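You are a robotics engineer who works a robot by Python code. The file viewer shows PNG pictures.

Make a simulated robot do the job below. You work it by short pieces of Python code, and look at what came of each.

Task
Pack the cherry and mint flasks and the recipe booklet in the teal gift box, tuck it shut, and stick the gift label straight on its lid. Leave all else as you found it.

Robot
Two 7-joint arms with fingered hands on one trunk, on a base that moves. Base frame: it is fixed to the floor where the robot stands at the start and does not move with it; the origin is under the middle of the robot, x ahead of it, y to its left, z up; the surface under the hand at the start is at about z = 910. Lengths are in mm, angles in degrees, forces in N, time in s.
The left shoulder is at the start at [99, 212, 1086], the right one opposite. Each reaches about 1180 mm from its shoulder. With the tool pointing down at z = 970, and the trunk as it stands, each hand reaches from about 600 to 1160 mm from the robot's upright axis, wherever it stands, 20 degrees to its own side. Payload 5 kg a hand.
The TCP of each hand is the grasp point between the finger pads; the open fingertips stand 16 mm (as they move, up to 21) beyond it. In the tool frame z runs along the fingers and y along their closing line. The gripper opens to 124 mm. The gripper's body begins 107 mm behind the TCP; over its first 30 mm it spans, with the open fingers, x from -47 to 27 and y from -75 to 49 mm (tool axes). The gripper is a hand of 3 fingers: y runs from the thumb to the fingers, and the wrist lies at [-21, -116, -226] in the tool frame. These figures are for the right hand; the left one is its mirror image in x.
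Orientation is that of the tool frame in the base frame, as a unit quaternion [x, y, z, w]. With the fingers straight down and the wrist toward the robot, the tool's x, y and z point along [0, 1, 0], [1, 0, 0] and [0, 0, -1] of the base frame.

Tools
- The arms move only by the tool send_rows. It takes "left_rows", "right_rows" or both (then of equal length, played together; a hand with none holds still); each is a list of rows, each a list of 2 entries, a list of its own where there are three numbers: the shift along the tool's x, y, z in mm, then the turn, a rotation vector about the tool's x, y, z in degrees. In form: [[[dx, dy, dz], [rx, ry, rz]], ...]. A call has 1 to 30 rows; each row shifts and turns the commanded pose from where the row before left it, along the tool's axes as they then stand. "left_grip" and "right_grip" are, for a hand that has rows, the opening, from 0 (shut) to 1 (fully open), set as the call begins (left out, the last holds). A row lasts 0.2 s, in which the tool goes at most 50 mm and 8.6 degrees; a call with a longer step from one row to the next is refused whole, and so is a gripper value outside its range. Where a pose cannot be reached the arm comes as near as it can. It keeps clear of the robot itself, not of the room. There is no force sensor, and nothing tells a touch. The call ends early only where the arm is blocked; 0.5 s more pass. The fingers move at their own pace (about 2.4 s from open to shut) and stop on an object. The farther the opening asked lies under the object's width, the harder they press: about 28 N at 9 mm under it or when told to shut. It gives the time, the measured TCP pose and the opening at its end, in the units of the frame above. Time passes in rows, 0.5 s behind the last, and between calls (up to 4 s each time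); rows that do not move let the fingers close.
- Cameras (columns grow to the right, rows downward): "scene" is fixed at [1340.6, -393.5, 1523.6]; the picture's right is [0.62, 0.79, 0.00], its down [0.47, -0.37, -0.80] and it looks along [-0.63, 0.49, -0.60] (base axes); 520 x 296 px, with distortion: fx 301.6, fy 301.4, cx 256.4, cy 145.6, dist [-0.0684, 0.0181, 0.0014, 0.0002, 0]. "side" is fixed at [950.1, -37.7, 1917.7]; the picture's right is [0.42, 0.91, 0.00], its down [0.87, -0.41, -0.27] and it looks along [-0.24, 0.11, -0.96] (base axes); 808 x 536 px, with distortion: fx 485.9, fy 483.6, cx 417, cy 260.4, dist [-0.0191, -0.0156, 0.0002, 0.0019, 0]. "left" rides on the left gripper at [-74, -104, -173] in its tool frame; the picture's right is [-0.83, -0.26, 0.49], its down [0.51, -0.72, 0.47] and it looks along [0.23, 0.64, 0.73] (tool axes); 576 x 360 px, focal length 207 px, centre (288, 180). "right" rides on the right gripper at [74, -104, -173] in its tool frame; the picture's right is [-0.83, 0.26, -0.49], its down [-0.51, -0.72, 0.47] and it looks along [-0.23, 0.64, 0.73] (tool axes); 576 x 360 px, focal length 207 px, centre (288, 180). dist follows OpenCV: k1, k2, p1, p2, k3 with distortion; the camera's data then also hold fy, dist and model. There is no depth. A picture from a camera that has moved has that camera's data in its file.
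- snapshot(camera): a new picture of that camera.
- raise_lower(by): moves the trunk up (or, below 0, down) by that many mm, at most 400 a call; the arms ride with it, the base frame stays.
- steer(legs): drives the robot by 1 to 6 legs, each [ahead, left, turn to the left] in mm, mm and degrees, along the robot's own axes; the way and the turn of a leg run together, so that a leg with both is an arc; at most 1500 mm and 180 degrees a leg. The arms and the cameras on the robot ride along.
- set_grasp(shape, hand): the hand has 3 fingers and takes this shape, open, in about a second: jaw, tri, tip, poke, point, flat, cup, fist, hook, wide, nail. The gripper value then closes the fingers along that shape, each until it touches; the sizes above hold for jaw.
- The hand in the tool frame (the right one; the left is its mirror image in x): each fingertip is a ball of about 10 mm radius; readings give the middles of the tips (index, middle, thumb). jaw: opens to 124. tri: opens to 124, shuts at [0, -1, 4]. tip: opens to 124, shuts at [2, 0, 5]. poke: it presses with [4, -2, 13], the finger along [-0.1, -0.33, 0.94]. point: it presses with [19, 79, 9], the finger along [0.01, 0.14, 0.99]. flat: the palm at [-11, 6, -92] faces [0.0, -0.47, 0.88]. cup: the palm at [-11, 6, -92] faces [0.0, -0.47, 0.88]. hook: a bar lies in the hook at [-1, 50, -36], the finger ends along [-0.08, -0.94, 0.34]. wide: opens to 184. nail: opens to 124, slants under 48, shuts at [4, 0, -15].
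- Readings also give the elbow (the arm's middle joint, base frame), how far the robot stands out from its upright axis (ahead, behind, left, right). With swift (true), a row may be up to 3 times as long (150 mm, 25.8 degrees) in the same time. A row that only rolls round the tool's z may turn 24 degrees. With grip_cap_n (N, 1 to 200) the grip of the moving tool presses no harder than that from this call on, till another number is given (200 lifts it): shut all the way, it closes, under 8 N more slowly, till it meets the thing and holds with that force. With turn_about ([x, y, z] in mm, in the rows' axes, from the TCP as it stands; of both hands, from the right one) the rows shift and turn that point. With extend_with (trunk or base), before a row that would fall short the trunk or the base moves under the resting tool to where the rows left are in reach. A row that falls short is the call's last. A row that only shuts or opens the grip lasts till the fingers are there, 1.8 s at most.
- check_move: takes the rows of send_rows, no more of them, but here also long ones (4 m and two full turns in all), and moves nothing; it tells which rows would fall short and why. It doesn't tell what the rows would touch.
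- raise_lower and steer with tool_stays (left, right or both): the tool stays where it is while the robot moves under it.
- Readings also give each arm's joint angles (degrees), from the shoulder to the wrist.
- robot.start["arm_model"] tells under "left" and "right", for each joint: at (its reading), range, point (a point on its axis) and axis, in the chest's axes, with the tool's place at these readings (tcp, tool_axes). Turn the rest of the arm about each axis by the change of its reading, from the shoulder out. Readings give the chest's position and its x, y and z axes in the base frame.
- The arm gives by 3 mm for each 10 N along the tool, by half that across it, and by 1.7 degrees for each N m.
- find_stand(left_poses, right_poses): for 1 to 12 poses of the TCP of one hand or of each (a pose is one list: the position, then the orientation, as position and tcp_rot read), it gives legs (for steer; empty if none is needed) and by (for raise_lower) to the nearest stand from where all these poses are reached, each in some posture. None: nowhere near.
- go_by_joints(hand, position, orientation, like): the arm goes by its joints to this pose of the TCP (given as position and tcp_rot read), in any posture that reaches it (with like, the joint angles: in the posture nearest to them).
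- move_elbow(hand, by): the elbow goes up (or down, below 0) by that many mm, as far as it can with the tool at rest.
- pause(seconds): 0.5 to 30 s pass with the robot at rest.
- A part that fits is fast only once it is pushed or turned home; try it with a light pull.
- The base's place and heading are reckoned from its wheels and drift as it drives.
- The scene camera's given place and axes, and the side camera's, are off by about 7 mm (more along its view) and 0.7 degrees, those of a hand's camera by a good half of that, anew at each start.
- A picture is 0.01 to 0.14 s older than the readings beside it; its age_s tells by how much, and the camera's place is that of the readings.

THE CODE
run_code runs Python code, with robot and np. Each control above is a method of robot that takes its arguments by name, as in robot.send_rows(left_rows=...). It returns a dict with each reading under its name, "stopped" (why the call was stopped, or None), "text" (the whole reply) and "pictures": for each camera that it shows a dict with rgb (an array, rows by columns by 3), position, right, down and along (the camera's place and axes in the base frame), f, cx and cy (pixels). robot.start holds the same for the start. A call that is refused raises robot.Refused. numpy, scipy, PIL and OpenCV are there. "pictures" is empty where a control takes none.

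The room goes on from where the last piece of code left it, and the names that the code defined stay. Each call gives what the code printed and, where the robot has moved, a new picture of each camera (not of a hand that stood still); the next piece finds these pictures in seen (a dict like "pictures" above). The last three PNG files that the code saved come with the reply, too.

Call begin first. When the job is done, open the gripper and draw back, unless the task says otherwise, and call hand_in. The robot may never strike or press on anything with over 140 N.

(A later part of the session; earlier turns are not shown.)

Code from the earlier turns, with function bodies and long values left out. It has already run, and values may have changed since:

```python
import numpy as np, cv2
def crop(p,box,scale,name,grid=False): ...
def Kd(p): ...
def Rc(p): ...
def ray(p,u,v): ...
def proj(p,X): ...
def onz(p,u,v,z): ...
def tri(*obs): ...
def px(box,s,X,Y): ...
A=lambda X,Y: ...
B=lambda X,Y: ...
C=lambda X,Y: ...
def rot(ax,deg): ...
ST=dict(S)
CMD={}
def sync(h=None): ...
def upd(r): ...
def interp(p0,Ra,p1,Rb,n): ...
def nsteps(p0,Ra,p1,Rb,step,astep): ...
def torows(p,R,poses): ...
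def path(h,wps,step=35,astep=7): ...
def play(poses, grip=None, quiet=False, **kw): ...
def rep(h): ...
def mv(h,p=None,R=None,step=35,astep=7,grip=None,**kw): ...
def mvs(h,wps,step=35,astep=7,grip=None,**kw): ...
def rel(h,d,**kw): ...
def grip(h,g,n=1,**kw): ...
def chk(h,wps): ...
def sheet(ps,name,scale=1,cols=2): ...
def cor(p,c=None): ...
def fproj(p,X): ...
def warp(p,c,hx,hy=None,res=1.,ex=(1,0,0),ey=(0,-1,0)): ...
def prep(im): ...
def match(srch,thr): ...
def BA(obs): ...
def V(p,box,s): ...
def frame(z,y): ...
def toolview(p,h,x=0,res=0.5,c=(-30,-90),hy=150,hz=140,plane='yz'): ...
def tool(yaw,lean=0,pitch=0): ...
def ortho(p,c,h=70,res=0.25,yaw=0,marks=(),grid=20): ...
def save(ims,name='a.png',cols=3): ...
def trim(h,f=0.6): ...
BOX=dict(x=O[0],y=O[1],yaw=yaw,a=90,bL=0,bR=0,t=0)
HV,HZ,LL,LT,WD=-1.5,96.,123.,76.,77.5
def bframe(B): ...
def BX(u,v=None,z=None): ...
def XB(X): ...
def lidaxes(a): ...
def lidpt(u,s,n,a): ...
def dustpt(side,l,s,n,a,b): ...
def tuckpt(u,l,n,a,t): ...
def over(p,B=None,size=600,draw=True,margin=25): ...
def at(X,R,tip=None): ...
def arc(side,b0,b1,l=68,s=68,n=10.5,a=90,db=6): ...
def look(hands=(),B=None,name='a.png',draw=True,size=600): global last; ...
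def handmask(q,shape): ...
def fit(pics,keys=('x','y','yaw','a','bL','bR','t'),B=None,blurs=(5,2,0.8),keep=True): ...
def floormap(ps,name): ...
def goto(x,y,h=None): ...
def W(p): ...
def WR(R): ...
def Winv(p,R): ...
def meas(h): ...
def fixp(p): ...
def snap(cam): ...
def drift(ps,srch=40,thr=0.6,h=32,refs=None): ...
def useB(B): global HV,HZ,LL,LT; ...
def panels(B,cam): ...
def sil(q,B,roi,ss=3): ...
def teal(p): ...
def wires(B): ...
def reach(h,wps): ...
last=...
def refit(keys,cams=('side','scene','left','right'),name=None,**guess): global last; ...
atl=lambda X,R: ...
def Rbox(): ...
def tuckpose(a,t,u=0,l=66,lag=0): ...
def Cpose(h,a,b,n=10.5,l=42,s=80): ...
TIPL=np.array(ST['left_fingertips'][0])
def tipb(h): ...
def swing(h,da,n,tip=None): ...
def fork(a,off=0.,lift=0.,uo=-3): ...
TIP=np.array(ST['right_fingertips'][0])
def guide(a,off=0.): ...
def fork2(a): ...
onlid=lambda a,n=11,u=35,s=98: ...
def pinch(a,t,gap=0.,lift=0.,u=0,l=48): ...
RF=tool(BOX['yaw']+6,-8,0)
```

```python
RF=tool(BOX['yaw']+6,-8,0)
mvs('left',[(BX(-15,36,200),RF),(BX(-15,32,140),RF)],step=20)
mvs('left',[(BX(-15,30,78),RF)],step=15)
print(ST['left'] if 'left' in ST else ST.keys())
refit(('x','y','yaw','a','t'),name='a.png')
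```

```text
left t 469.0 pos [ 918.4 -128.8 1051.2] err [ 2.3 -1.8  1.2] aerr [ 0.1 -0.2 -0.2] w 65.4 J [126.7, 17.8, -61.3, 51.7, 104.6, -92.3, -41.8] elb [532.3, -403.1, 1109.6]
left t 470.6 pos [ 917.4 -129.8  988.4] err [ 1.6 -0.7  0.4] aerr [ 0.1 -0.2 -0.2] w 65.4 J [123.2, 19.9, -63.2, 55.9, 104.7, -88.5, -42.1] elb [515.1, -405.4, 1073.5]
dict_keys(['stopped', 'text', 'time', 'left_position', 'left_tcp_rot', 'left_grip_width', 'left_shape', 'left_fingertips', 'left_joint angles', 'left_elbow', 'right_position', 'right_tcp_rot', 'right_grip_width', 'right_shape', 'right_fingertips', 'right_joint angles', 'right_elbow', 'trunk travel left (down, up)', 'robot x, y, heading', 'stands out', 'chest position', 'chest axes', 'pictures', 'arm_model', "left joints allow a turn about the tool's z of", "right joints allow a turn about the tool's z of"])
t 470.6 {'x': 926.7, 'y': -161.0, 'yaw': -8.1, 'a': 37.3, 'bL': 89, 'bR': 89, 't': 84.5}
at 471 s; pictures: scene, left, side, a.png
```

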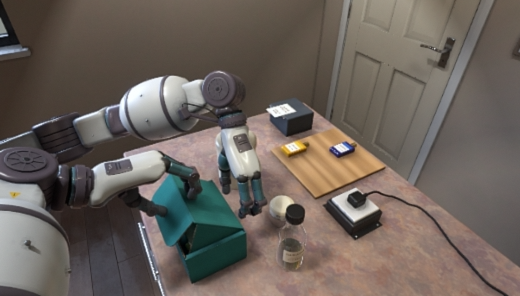

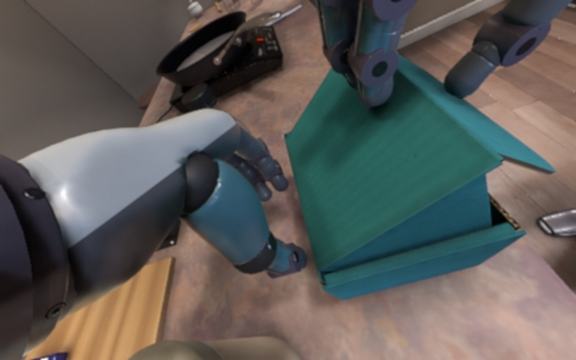

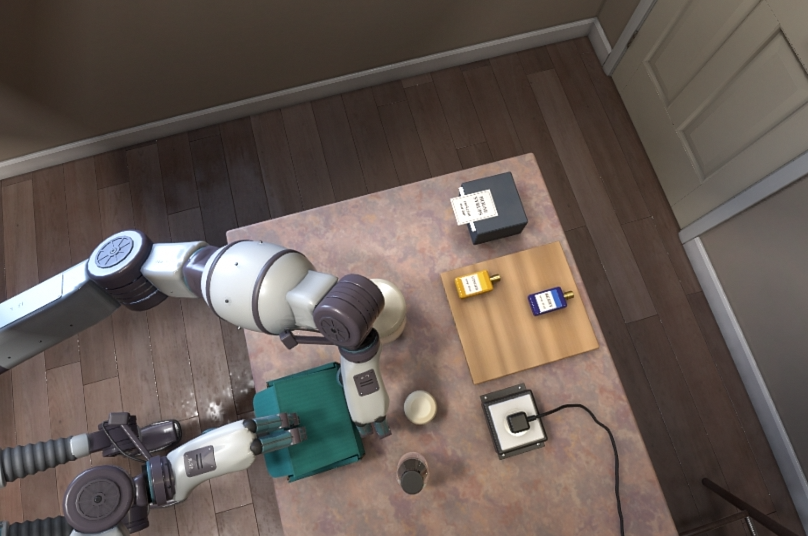

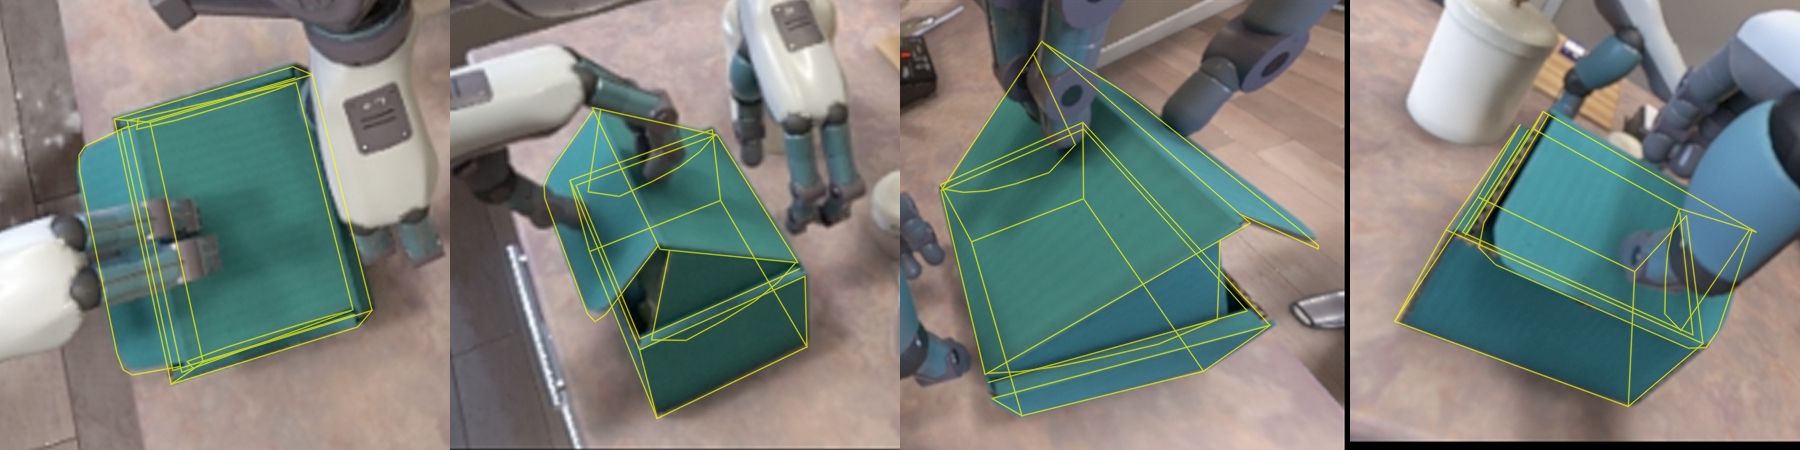

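```python
def tipsW(h):
    T=np.array(ST[h+'_fingertips'],float); p0=np.array(ST[h+'_position'],float)
    from scipy.spatial.transform import Rotation as Ro
    R0_=Ro.from_quat(ST[h+'_tcp_rot']).as_matrix(); p,R=meas(h)
    return (T-p0)@R0_@R.T+p
def ontuck(X):
    q=XB(X)-lidpt(0,LL,0,BOX['a']); e,m=lidaxes(BOX['a']-BOX['t']); return np.round([q[0],q@e,q@m],1)
def onl(X):
    q=XB(X)-lidpt(0,0,0,BOX['a']); e,m=lidaxes(BOX['a']); return np.round([q[0],q@e,q@m],1)
for h in('left','right'):
    for X in tipsW(h): print(h,np.round(XB(X),1),'lid',onl(X),'tuck',ontuck(X))
save([cv2.resize(q['rgb'],None,fx=1.6,fy=1.6,interpolation=cv2.INTER_CUBIC) for q in last[2:]],'b.png',2)
```

```text
left [-910.7   91.9 -906.2] lid [-910.7 -680.4 -741.5] tuck [-910.7  661.1 -871.3]
left [-885.9   95.3 -905. ] lid [-885.9 -682.4 -738.5] tuck [-885.9  657.9 -873. ]
left [-892.6    8.4 -905.9] lid [-892.6 -613.8 -791.9] tuck [-892.6  717.6 -809.8]
right [-893.7   85.6 -905.1] lid [-893.7 -674.8 -744.5] tuck [-893.7  664.5 -865.9]
right [-916.1   83.1 -905.9] lid [-916.1 -673.2 -746.6] tuck [-916.1  666.8 -864.6]
right [-895.3   18.2 -907.4] lid [-895.3 -622.5 -787.2] tuck [-895.3  712.  -818. ]
at 471 s; pictures: b.png
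```

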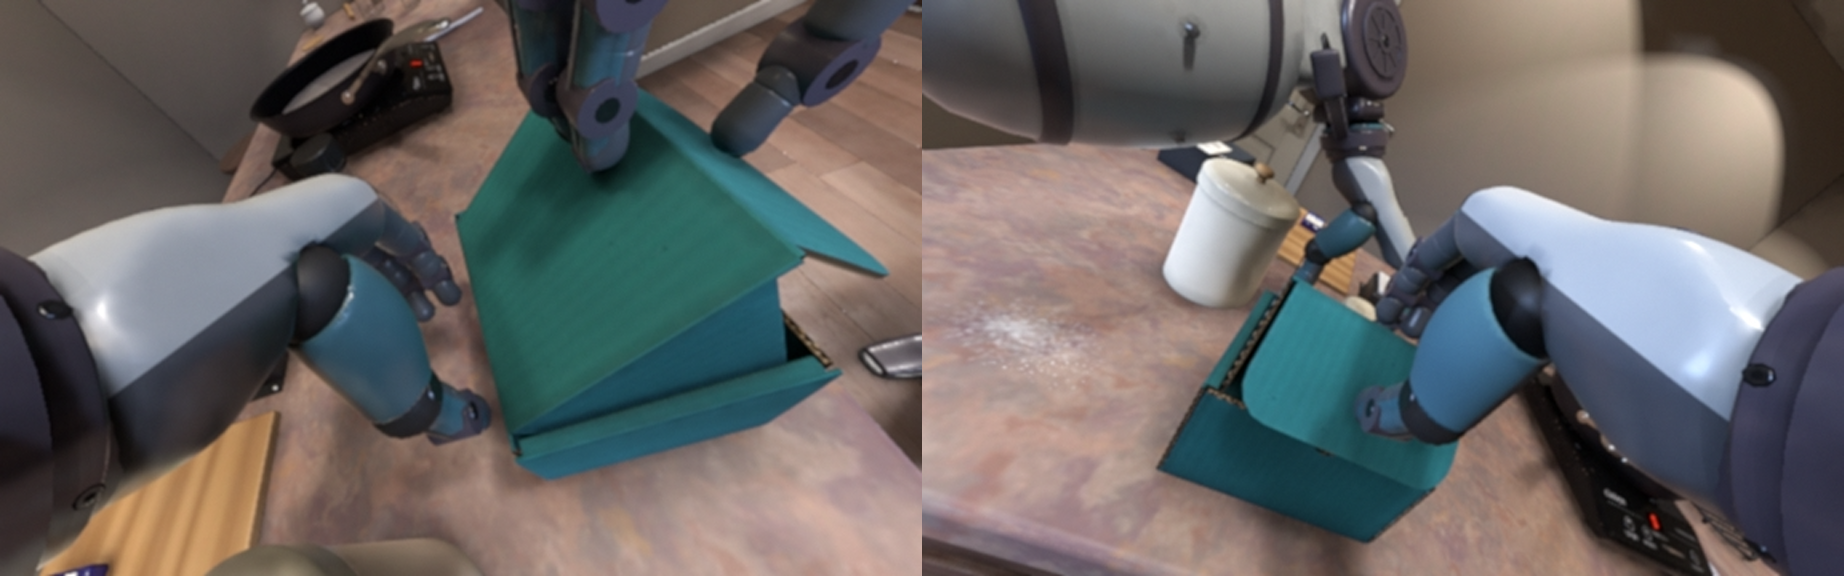

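```python
def tipsW(h):
    T=np.array(ST[h+'_fingertips'],float); p,R=meas(h)
    return T@R.T+p
def tips():
  for h in('left','right'):
    for X in tipsW(h): print(h,np.round(XB(X),1),'lid',onl(X),'tuck',ontuck(X))
tips()
```

```text
left [28.6 24.9 76. ] lid [ 28.6 -31.9  -0.8] tuck [  28.6  -14.1 -154.8]
left [26.7 49.4 71.4] lid [ 26.7 -54.2  10.4] tuck [  26.7  -27.3 -175.9]
left [-56.8  24.9  74.1] lid [-56.8 -33.1  -2.3] tuck [ -56.8  -12.7 -156.1]
right [ -7.2 -74.7 174.6] lid [ -7.2 107.   17.2] tuck [ -7.2 -18.7 -14.7]
right [ 15.4 -75.4 175.3] lid [ 15.4 108.   17.4] tuck [ 15.4 -18.8 -13.8]
right [   1.1 -135.9  147.4] lid [  1.1 139.3 -41.5] tuck [ 1.1 42.8 11.7]
at 471 s; pictures: none, as the robot has not moved
```

```python
mvs('left',[(BX(-15,30-15,78),RF)],step=4)
mvs('right',[pinch(43,88,4),pinch(45,95,4),pinch(45,102,4)],step=3,astep=2)
refit(('x','y','yaw','a','t'),name='a.png',t=98,a=42); tips()
```

```text
left t 471.8 pos [ 915.5 -143.7  988.8] err [1.5 0.3 0.8] aerr [ 0.1 -0.4 -0.2] w 64.8 J [122.3, 21.7, -62.8, 60.4, 104.6, -87.9, -39.6] elb [500.7, -408.2, 1062.4]
right t 473.8 pos [ 913.6 -258.3 1080. ] err [ 0.4 -2.4  0.6] aerr [-0.3 -0.2  0.3] w 48.5 J [147.7, 34.8, -95.0, 120.4, 43.1, -82.3, 88.9] elb [1299.4, -587.2, 1228.6]
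t 473.8 {'x': 926.0, 'y': -163.1, 'yaw': -7.5, 'a': 38.6, 'bL': 89, 'bR': 89, 't': 94.5}
left [30.5 12.6 74.9] lid [ 30.5 -23.   -8.7] tuck [  30.5   20.1 -145.4]
left [28.1 36.8 71.7] lid [ 28.1 -44.    4. ] tuck [  28.1    9.2 -167.3]
left [-56.5  12.7  75.4] lid [-56.5 -22.8  -8.2] tuck [ -56.5   19.7 -145.2]
right [ -7.2 -64.3 181.6] lid [ -7.2 103.7  26.8] tuck [ -7.2 -25.1 -21.9]
right [ 15.4 -65.  182.3] lid [ 15.4 104.6  26.9] tuck [ 15.4 -25.3 -20.9]
right [  -0.5 -123.9  151.7] lid [ -0.5 131.6 -33.8] tuck [-0.5 33.  10.7]
at 474 s; pictures: scene, right, left, side, a.png
```

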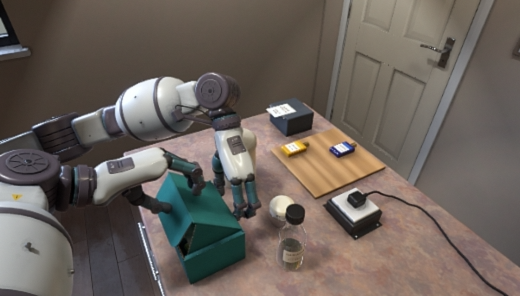

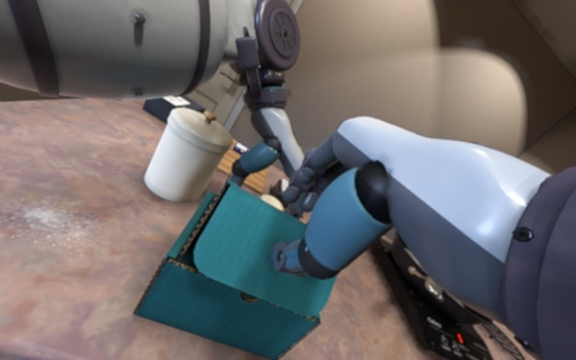

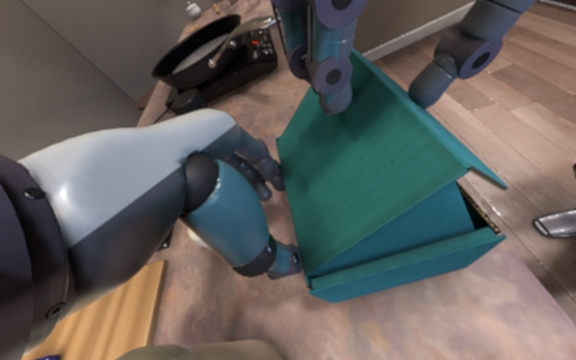

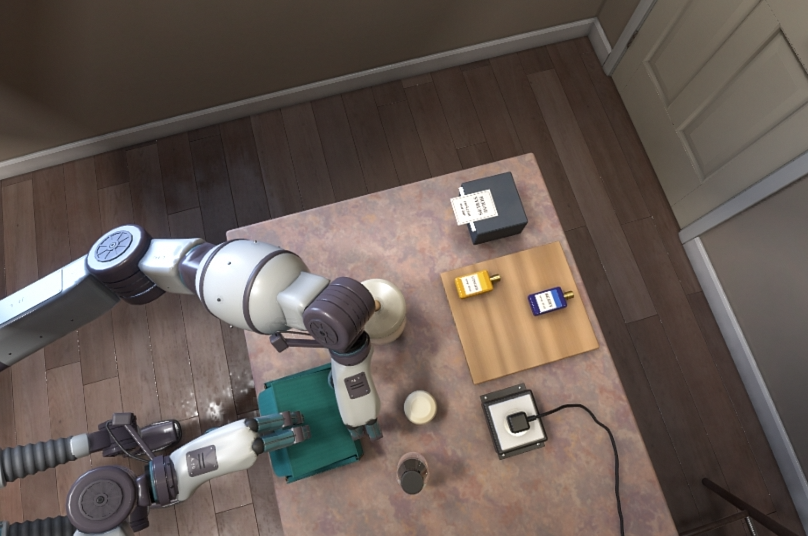

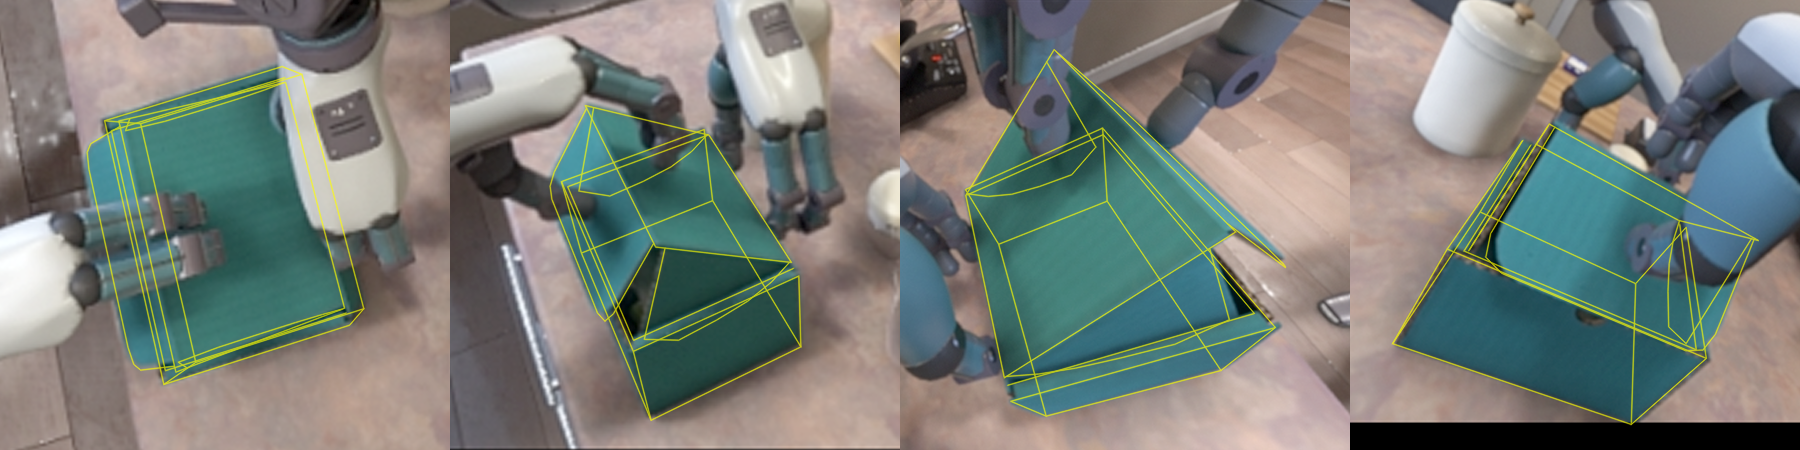

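```python
for t in (100,106,112,116):
    p,R=pinch(40,t,3,l=36); print(t,np.round(XB(p),1),np.round(Rbox().T@R[:,2],2), np.round(tuckpt(0,36,11.5,40,t),1))
print(np.round(XB(CMD['right'][0]),1),np.round(Rbox().T@CMD['right'][1][:,2],2))
mvs('right',[pinch(40,103,6,l=35),pinch(40,109,4,l=36),pinch(40,114,3,l=36)],step=2.5,astep=2)
refit(('x','y','yaw','a','t'),name='a.png',t=108,a=40); tips()
```

```text
100 [ -0.  -90.4 160.3] [ 0.   0.2 -1. ] [   0.  -122.6  150. ]
106 [  0.  -87.7 157.8] [ 0.   0.2 -1. ] [   0.  -119.8  147.2]
112 [  0.  -84.5 155.2] [ 0.   0.2 -1. ] [   0.  -116.7  144.7]
116 [ -0.  -82.3 153.5] [ 0.   0.2 -1. ] [   0.  -114.5  143.2]
[ -0.6 -93.8 169.4] [ 0.   0.5 -0.9]
right t 476.8 pos [ 915.8 -247.6 1064.2] err [ 0.7 -1.8 -0.2] aerr [-0.2 -0.2 -0.1] w 47.6 J [147.2, 32.6, -92.4, 109.3, 63.8, -80.7, 77.4] elb [1285.3, -573.6, 1237.5]
t 476.8 {'x': 926.2, 'y': -163.0, 'yaw': -7.3, 'a': 36.0, 'bL': 89, 'bR': 89, 't': 101.4}
left [30.3 12.5 75. ] lid [ 30.3 -22.4  -9.7] tuck [  30.3   38.4 -141.1]
left [27.8 36.7 71.8] lid [ 27.8 -43.9   2. ] tuck [  27.8   31.1 -164.5]
left [-56.7  12.6  75.5] lid [-56.7 -22.2  -9.2] tuck [ -56.7   37.8 -141.1]
right [ -6.9 -51.5 155.2] lid [-6.9 76.5 17.7] tuck [ -6.9  -8.  -49.6]
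right [ 15.7 -51.9 156.1] lid [15.7 77.3 18.1] tuck [ 15.7  -8.6 -48.8]
right [   0.2 -118.8  144.1] lid [  0.2 124.4 -30.9] tuck [ 0.2 30.1  7. ]
at 477 s; pictures: scene, right, side, a.png
```

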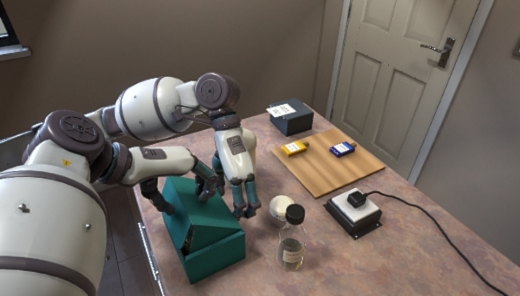

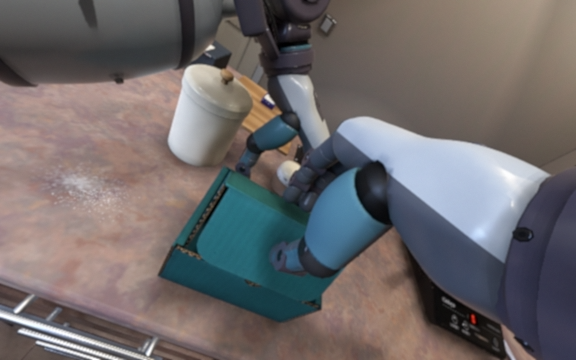

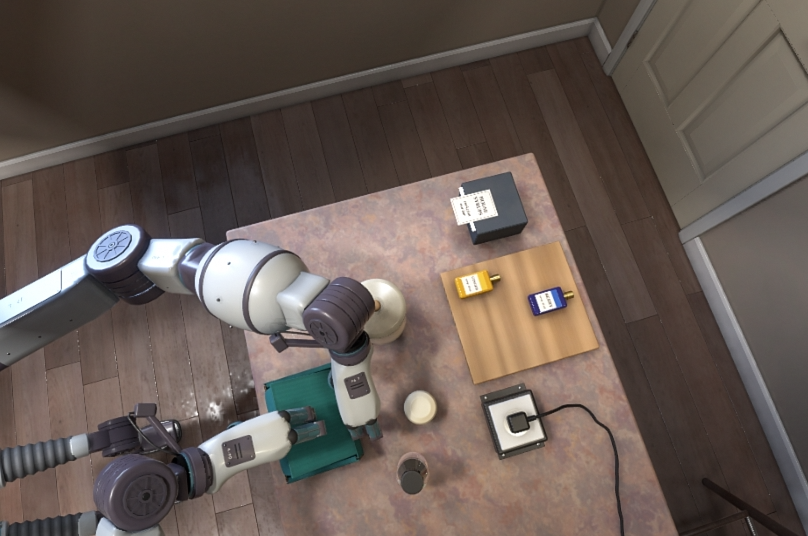

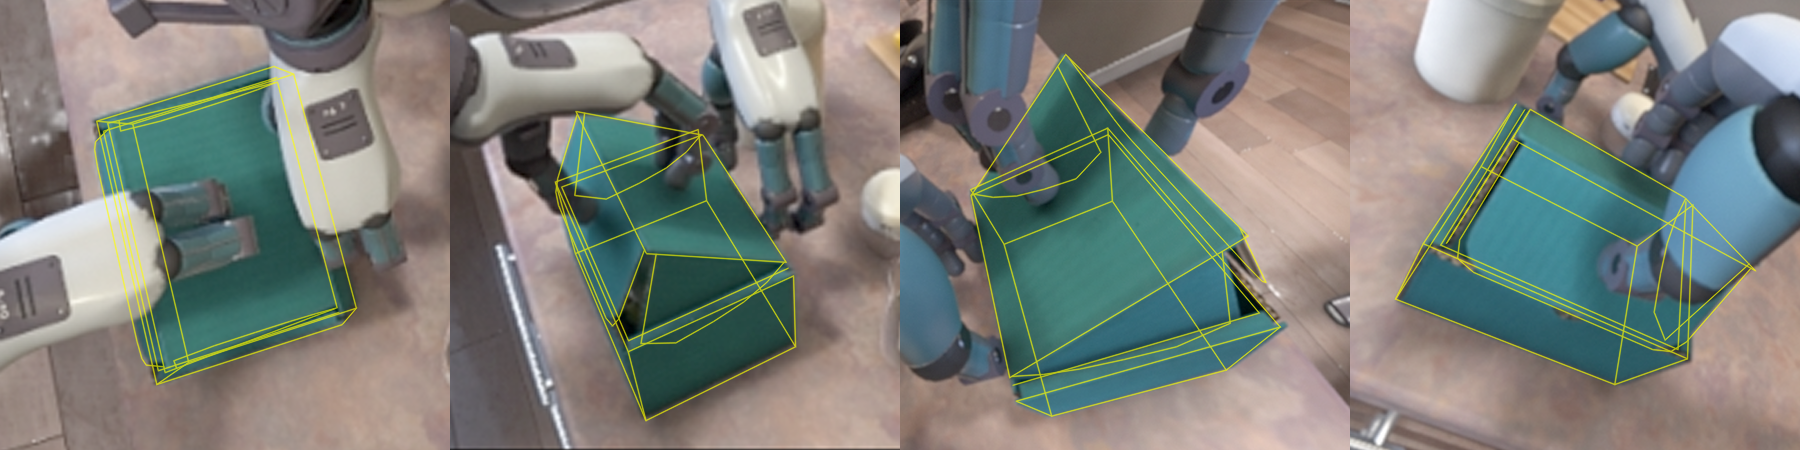

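```python
def zoom(p,X,half,size=600,g=0.75):
    c=fproj(cor(p),[X])[0]; s=size/(2*half)
    M=np.array([[s,0,size/2-s*c[0]],[0,s,size/2-s*c[1]]])
    im=cv2.warpAffine(p['rgb'],M,(size,size),flags=cv2.INTER_CUBIC)
    return (255*(im/255.)**g).astype(np.uint8)
save([zoom(last[0],BX(0,-120,100),60),zoom(last[1],BX(60,-120,110),35),zoom(last[2],BX(-70,-120,110),50),zoom(last[3],BX(-20,-125,95),75)],'b.png',2)
```

```text
at 477 s; pictures: b.png
```

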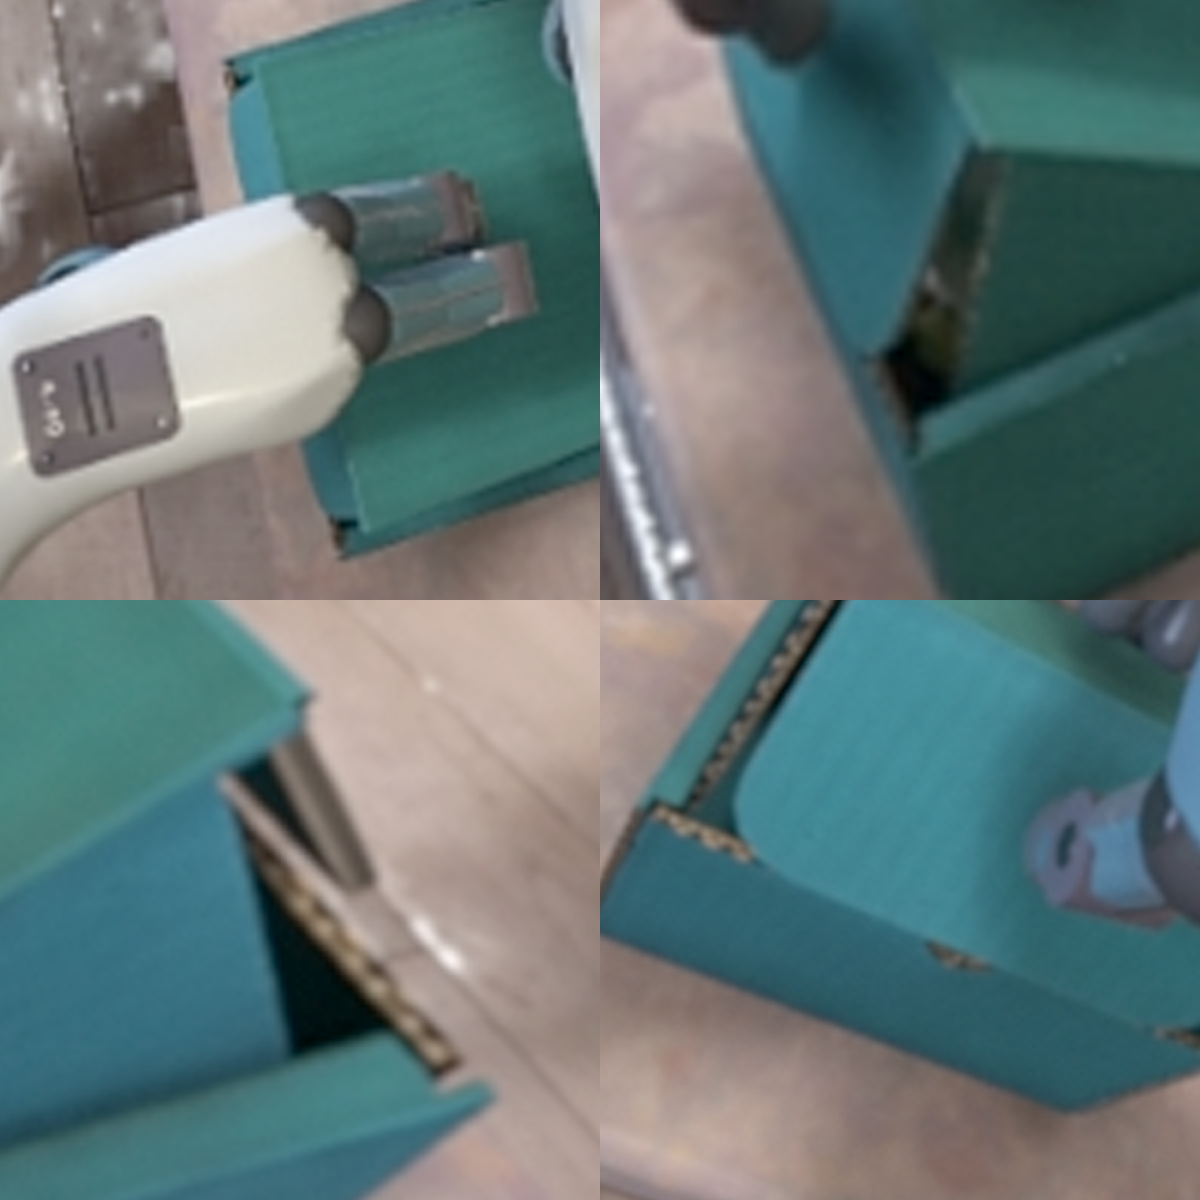

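```python
def unzoom(p,X,half,uv,size=600):
    c=fproj(cor(p),[X])[0]; s=size/(2*half); return c+(np.array(uv,float)-size/2)/s
def vzline(p,uv):
    q=cor(p); C=XB(np.array(q['position'],float)); P=XB(onz(q,uv[0],uv[1],1003.)); return C,P
for nm,p,X,hf,pts in (('R tip',last[3],BX(-20,-125,95),75,[(200,285),(500,405)]),('R rim out',last[3],BX(-20,-125,95),75,[(80,235),(145,262)]),('R rim in',last[3],BX(-20,-125,95),75,[(80,212),(140,242)]),
   ('L tip',last[2],BX(-70,-120,110),50,[(240,178),(345,285)]),('L rim out',last[2],BX(-70,-120,110),50,[(290,265),(450,450)]),('L rim in',last[2],BX(-70,-120,110),50,[(270,280),(425,465)])):
    for uv in pts:
        C,P=vzline(p,unzoom(p,X,hf,uv)); print(nm,np.round(C),np.round(P,1),'dv/dz',round((P[1]-C[1])/(P[2]-C[2]),2))
```

```text
R tip [ -77. -223.  309.] [ -45.1 -130.7   93. ] dv/dz -0.43
R tip [ -77. -223.  309.] [  45.1 -128.4   93. ] dv/dz -0.44
R rim out [ -77. -223.  309.] [ -76.4 -131.    93. ] dv/dz -0.43
R rim out [ -77. -223.  309.] [ -59.8 -130.8   93. ] dv/dz -0.43
R rim in [ -77. -223.  309.] [ -79.2 -126.1   93. ] dv/dz -0.45
R rim in [ -77. -223.  309.] [ -63.1 -126.9   93. ] dv/dz -0.45
L tip [-119.  -45.  258.] [ -48.2 -132.7   93. ] dv/dz 0.53
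L tip [-119.  -45.  258.] [ -64.3 -133.4   93. ] dv/dz 0.53
L rim out [-119.  -45.  258.] [ -60.2 -130.3   93. ] dv/dz 0.51
L rim out [-119.  -45.  258.] [ -83.9 -130.    93. ] dv/dz 0.51
L rim in [-119.  -45.  258.] [ -61.2 -127.5   93. ] dv/dz 0.5
L rim in [-119.  -45.  258.] [ -84.6 -127.1   93. ] dv/dz 0.49
at 477 s; pictures: none, as the robot has not moved
```

```python
p,R=CMD['right']
mv('right',p+Rbox()@np.array([0,6,2.5]),R,step=1.5)
refit(('x','y','yaw','a','t'),name='a.png',t=110,a=38); tips()
def z4(): save([zoom(last[0],BX(0,-120,100),60),zoom(last[1],BX(60,-120,110),35),zoom(last[2],BX(-70,-120,110),50),zoom(last[3],BX(-20,-125,95),75)],'b.png',2)
z4()
```

```text
right t 478.4 pos [ 915.6 -242.9 1067.6] err [-0.3 -3.   0.7] aerr [-0.2 -0.1 -0.2] w 47.5 J [147.1, 32.3, -92.2, 108.1, 64.1, -80.5, 76.5] elb [1283.6, -573.3, 1234.5]
t 478.4 {'x': 926.8, 'y': -162.9, 'yaw': -7.4, 'a': 39.0, 'bL': 89, 'bR': 89, 't': 118.9}
left [29.  12.5 75.2] lid [ 29.  -22.8  -8.3] tuck [  29.   78. -124.]
left [27.  36.5 72. ] lid [ 27.  -43.5   4.3] tuck [  27.    76.9 -148.2]
left [-55.7  12.6  74.7] lid [-55.7 -23.3  -8.6] tuck [ -55.7   78.5 -124.3]
right [ -8.1 -47.  158.6] lid [-8.1 75.9 19.1] tuck [ -8.1   6.3 -50.9]
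right [ 14.5 -47.5 159.4] lid [14.5 76.8 19.4] tuck [ 14.5   5.6 -50.3]
right [  -0.7 -113.5  147. ] lid [ -0.7 120.3 -31.8] tuck [-0.7 29.4 12.6]
at 478 s; pictures: scene, right, side, a.png, b.png
```

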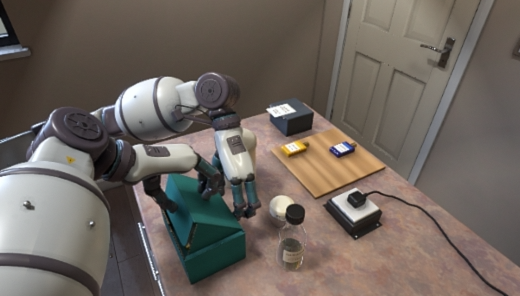

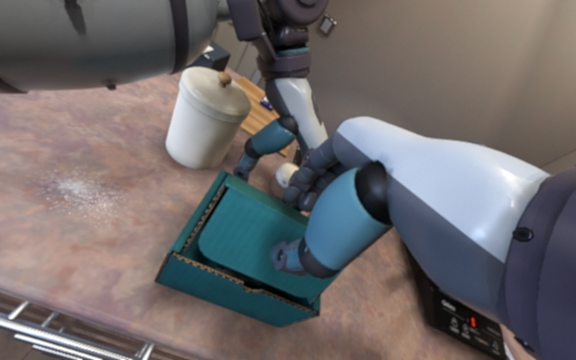

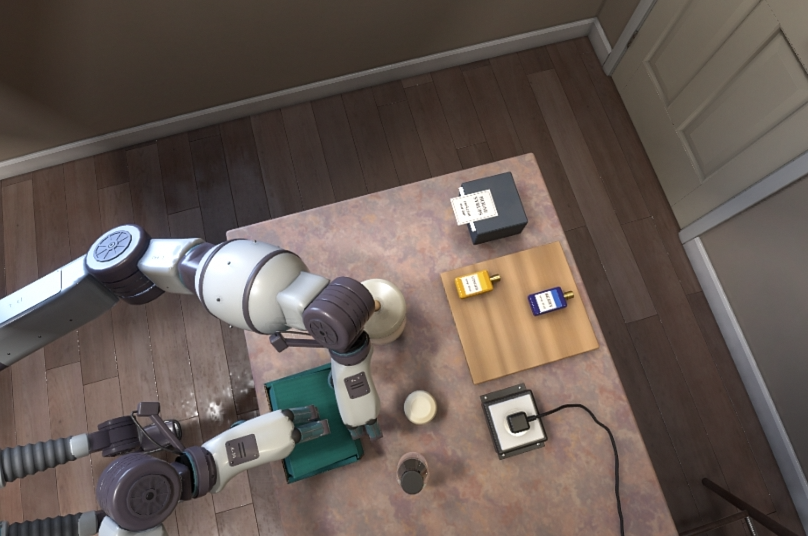

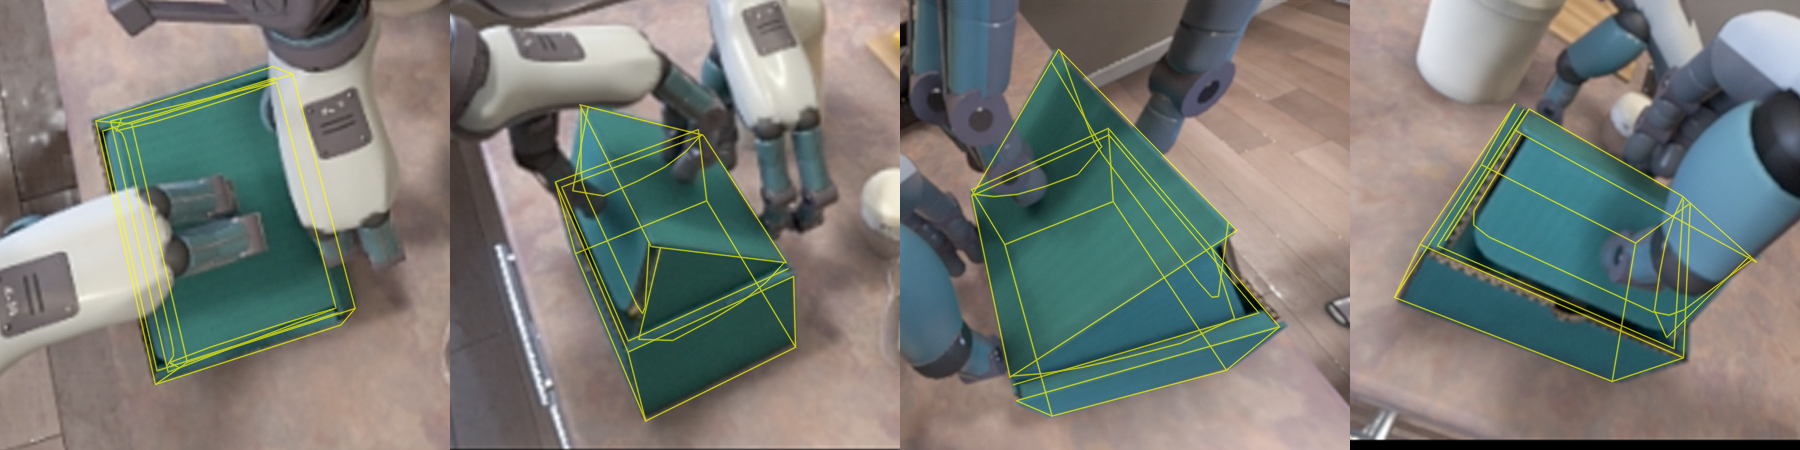

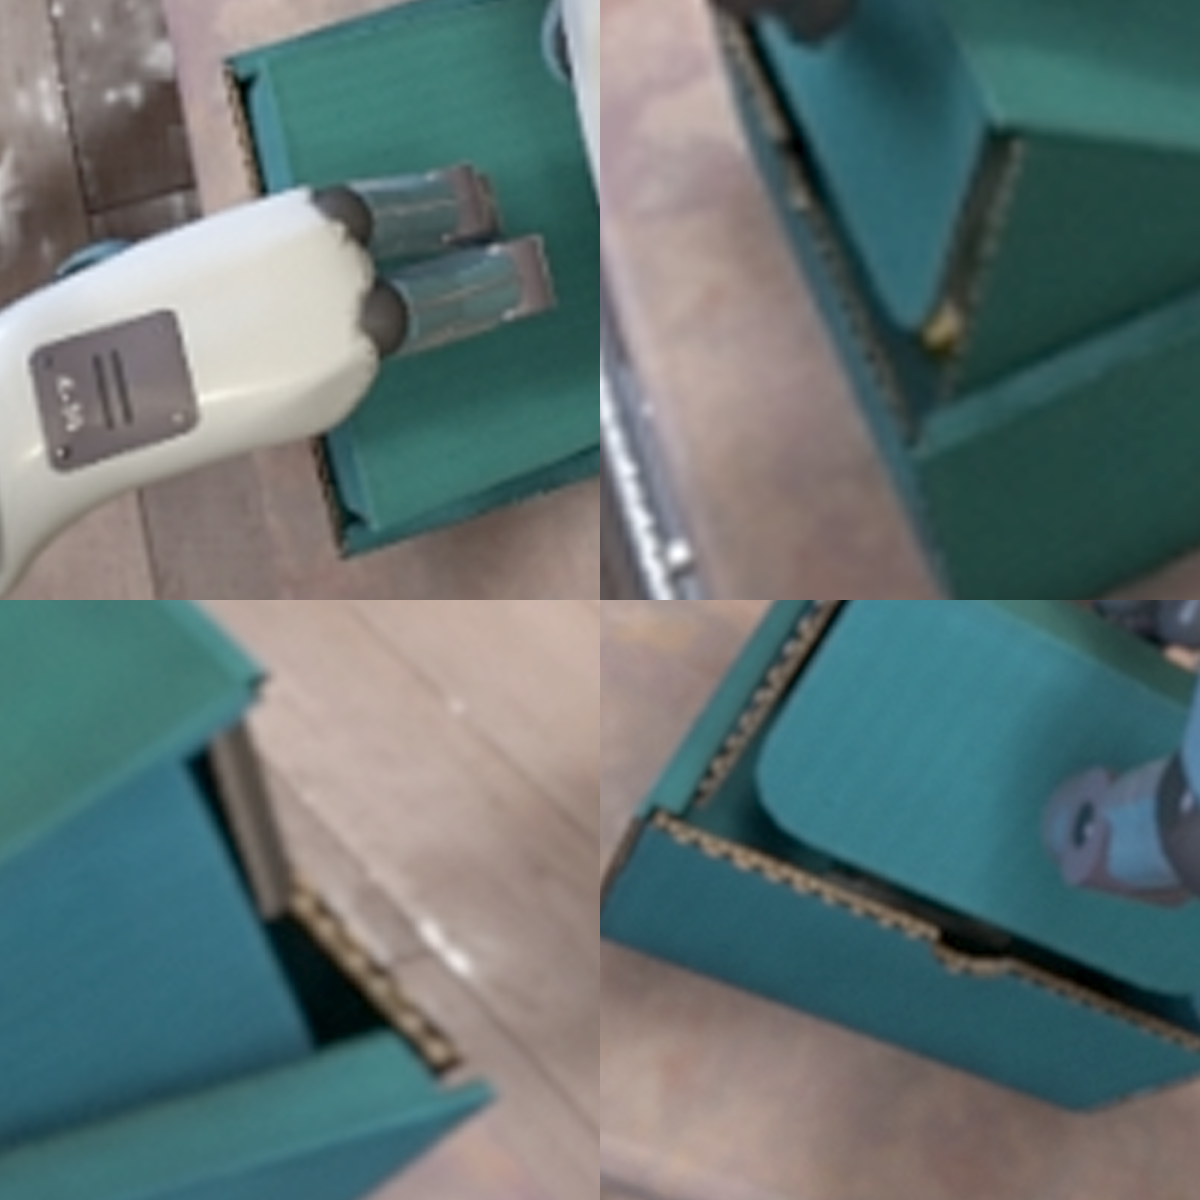

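```python
def abouthinge(P,deg):
    p,R=P; Q=Rbox()@rot('x',deg)@Rbox().T; c=BX(0,0,96); return c+Q@(p-c),Q@R
P0=CMD['right']
print(np.round(XB(abouthinge(P0,15)[0])),np.round(XB(P0[0])))
mvs('right',[abouthinge(P0,d) for d in (4,8,12,16)],step=3,astep=2)
refit(('x','y','yaw','a'),name='a.png',t=110,a=30); tips(); z4()
```

```text
[ -1. -91. 135.] [ -1. -78. 157.]
right t 481.3 pos [ 915.2 -254.6 1044.9] err [ 1.1 -1.1  1.8] aerr [-0.4 -0.4 -0.1] w 47.5 J [145.7, 34.8, -96.3, 120.1, 43.0, -81.3, 89.1] elb [1303.2, -579.7, 1215.3]
t 481.3 {'x': 926.8, 'y': -163.3, 'yaw': -7.4, 'a': 30.4, 'bL': 89, 'bR': 89, 't': 110}
left [28.9 13.1 75.1] lid [ 28.9 -21.8 -11.4] tuck [  28.9   60.4 -132.7]
left [26.9 37.1 71.9] lid [ 26.9 -44.2  -2. ] tuck [  26.9   59.3 -156.9]
left [-55.8  13.2  74.6] lid [-55.8 -22.3 -11.8] tuck [ -55.8   60.9 -132.9]
right [ -7.3 -59.8 145.1] lid [-7.3 76.4 12. ] tuck [ -7.3   4.8 -48.3]
right [ 15.3 -60.4 145.8] lid [15.3 77.4 12.4] tuck [ 15.3   4.1 -47.6]
right [   0.2 -121.6  115.7] lid [  0.2 114.9 -44.5] tuck [ 0.2 44.8  7.1]
at 481 s; pictures: scene, right, side, a.png, b.png
```

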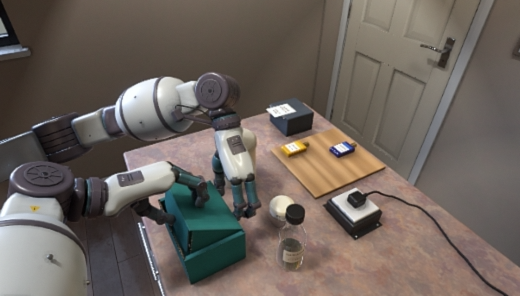

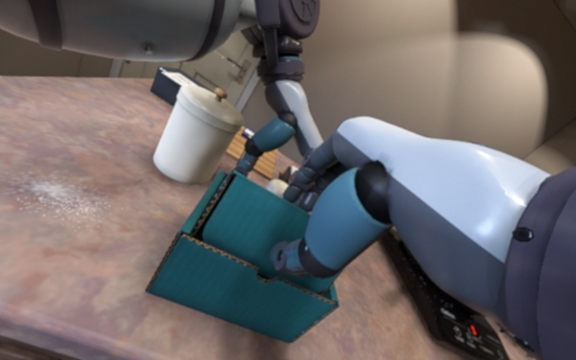

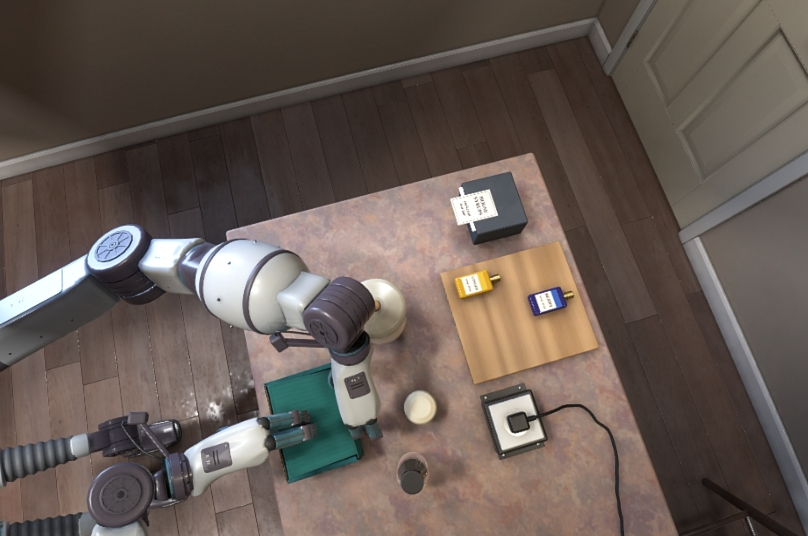

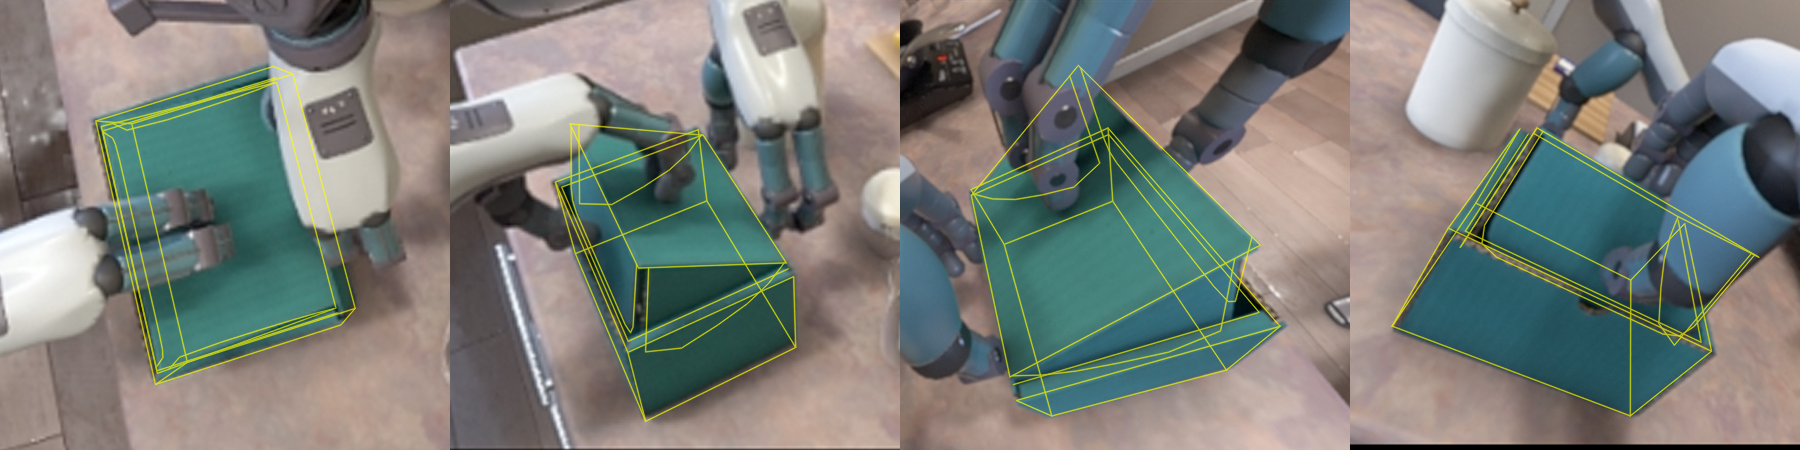

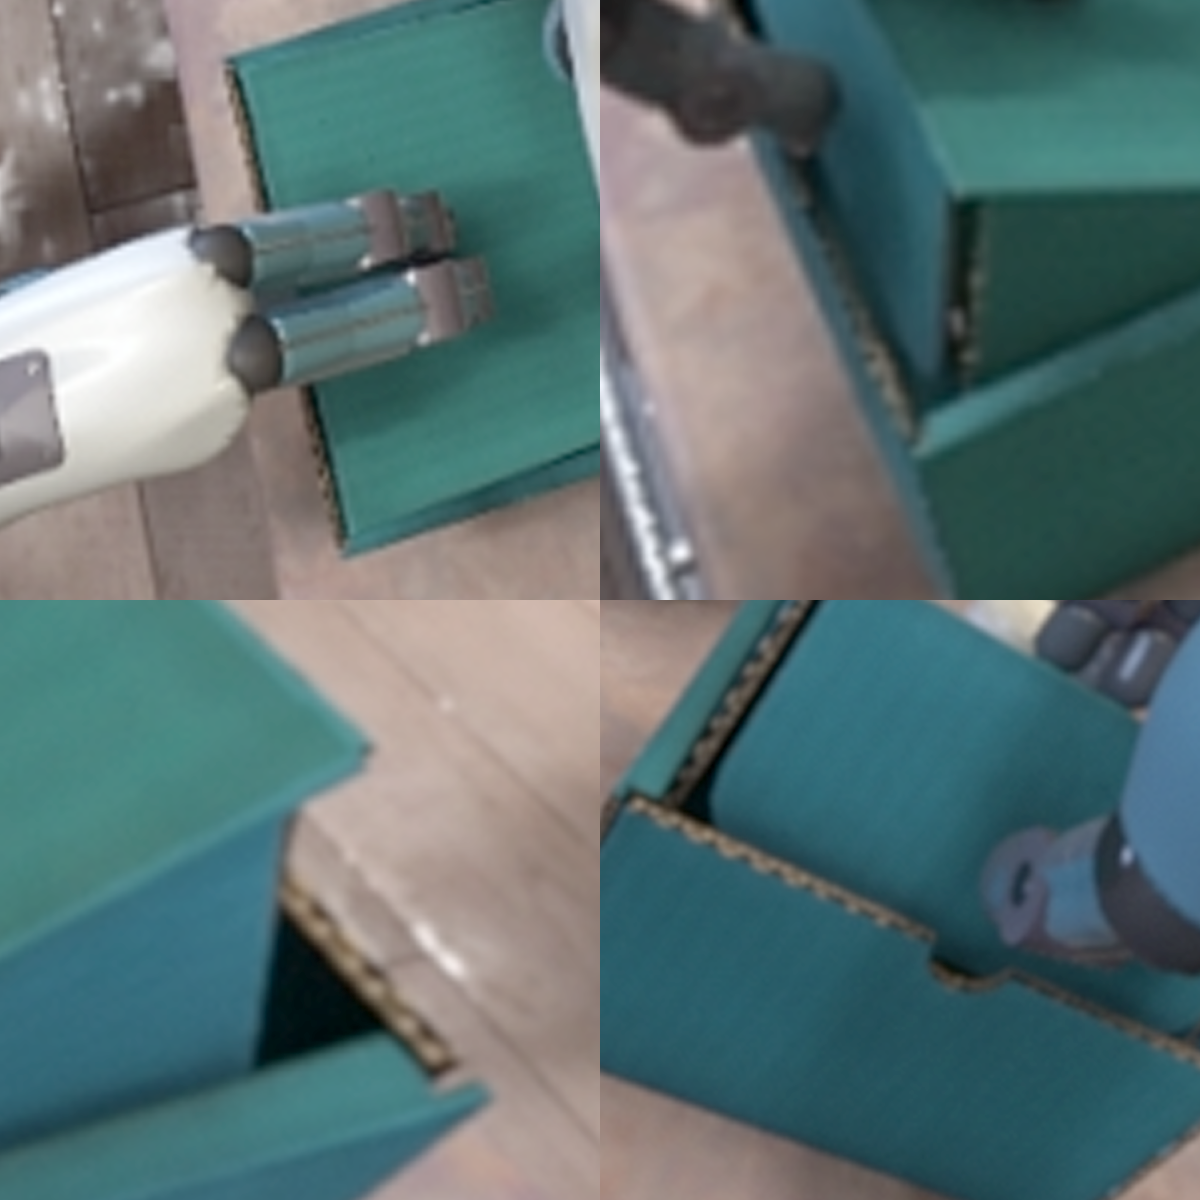

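```python
RP=CMD['right'][1]; FT=np.array(ST['right_fingertips'],float)[:2].mean(0); print(FT)
fl=lambda a,s=100,n=11.5,u=4:at(BX(lidpt(u,s,n,a)),RP,FT)
mvs('right',[fl(29,88),fl(28,100),fl(22,102),fl(17,102),fl(12,102)],step=4)
refit(('x','y','yaw','a'),name='a.png',t=100,a=12); tips(); z4()
```

```text
[-3.8 33.3  4.5]
right t 485.2 pos [ 910.9 -294.9 1028.3] err [ 0.6 -3.4  0.6] aerr [-0.2 -0.5 -0.1] w 44.9 J [145.7, 35.7, -96.6, 125.9, 41.9, -84.8, 92.7] elb [1307.7, -582.8, 1209.9]
t 485.2 {'x': 926.8, 'y': -173.4, 'yaw': -8.1, 'a': 11.5, 'bL': 89, 'bR': 89, 't': 100}
left [27.9 23.  75.4] lid [ 27.9 -26.6 -15.6] tuck [  27.9   41.4 -145.1]
left [25.6 47.  72.2] lid [ 25.6 -50.8 -14. ] tuck [  25.6   44.  -169.2]
left [-59.   21.7  75.3] lid [-59.  -25.4 -16. ] tuck [ -59.    41.6 -143.9]
right [ -8.4 -90.3 127.3] lid [-8.4 94.7 12.7] tuck [ -8.4  -7.5 -30.6]
right [ 17.2 -90.4 128.6] lid [17.2 95.  13.9] tuck [ 17.2  -8.8 -30.4]
right [   1.7 -152.    99. ] lid [  1.7 149.6 -27.4] tuck [ 1.7 22.4 30.4]
at 485 s; pictures: scene, right, side, a.png, b.png
```

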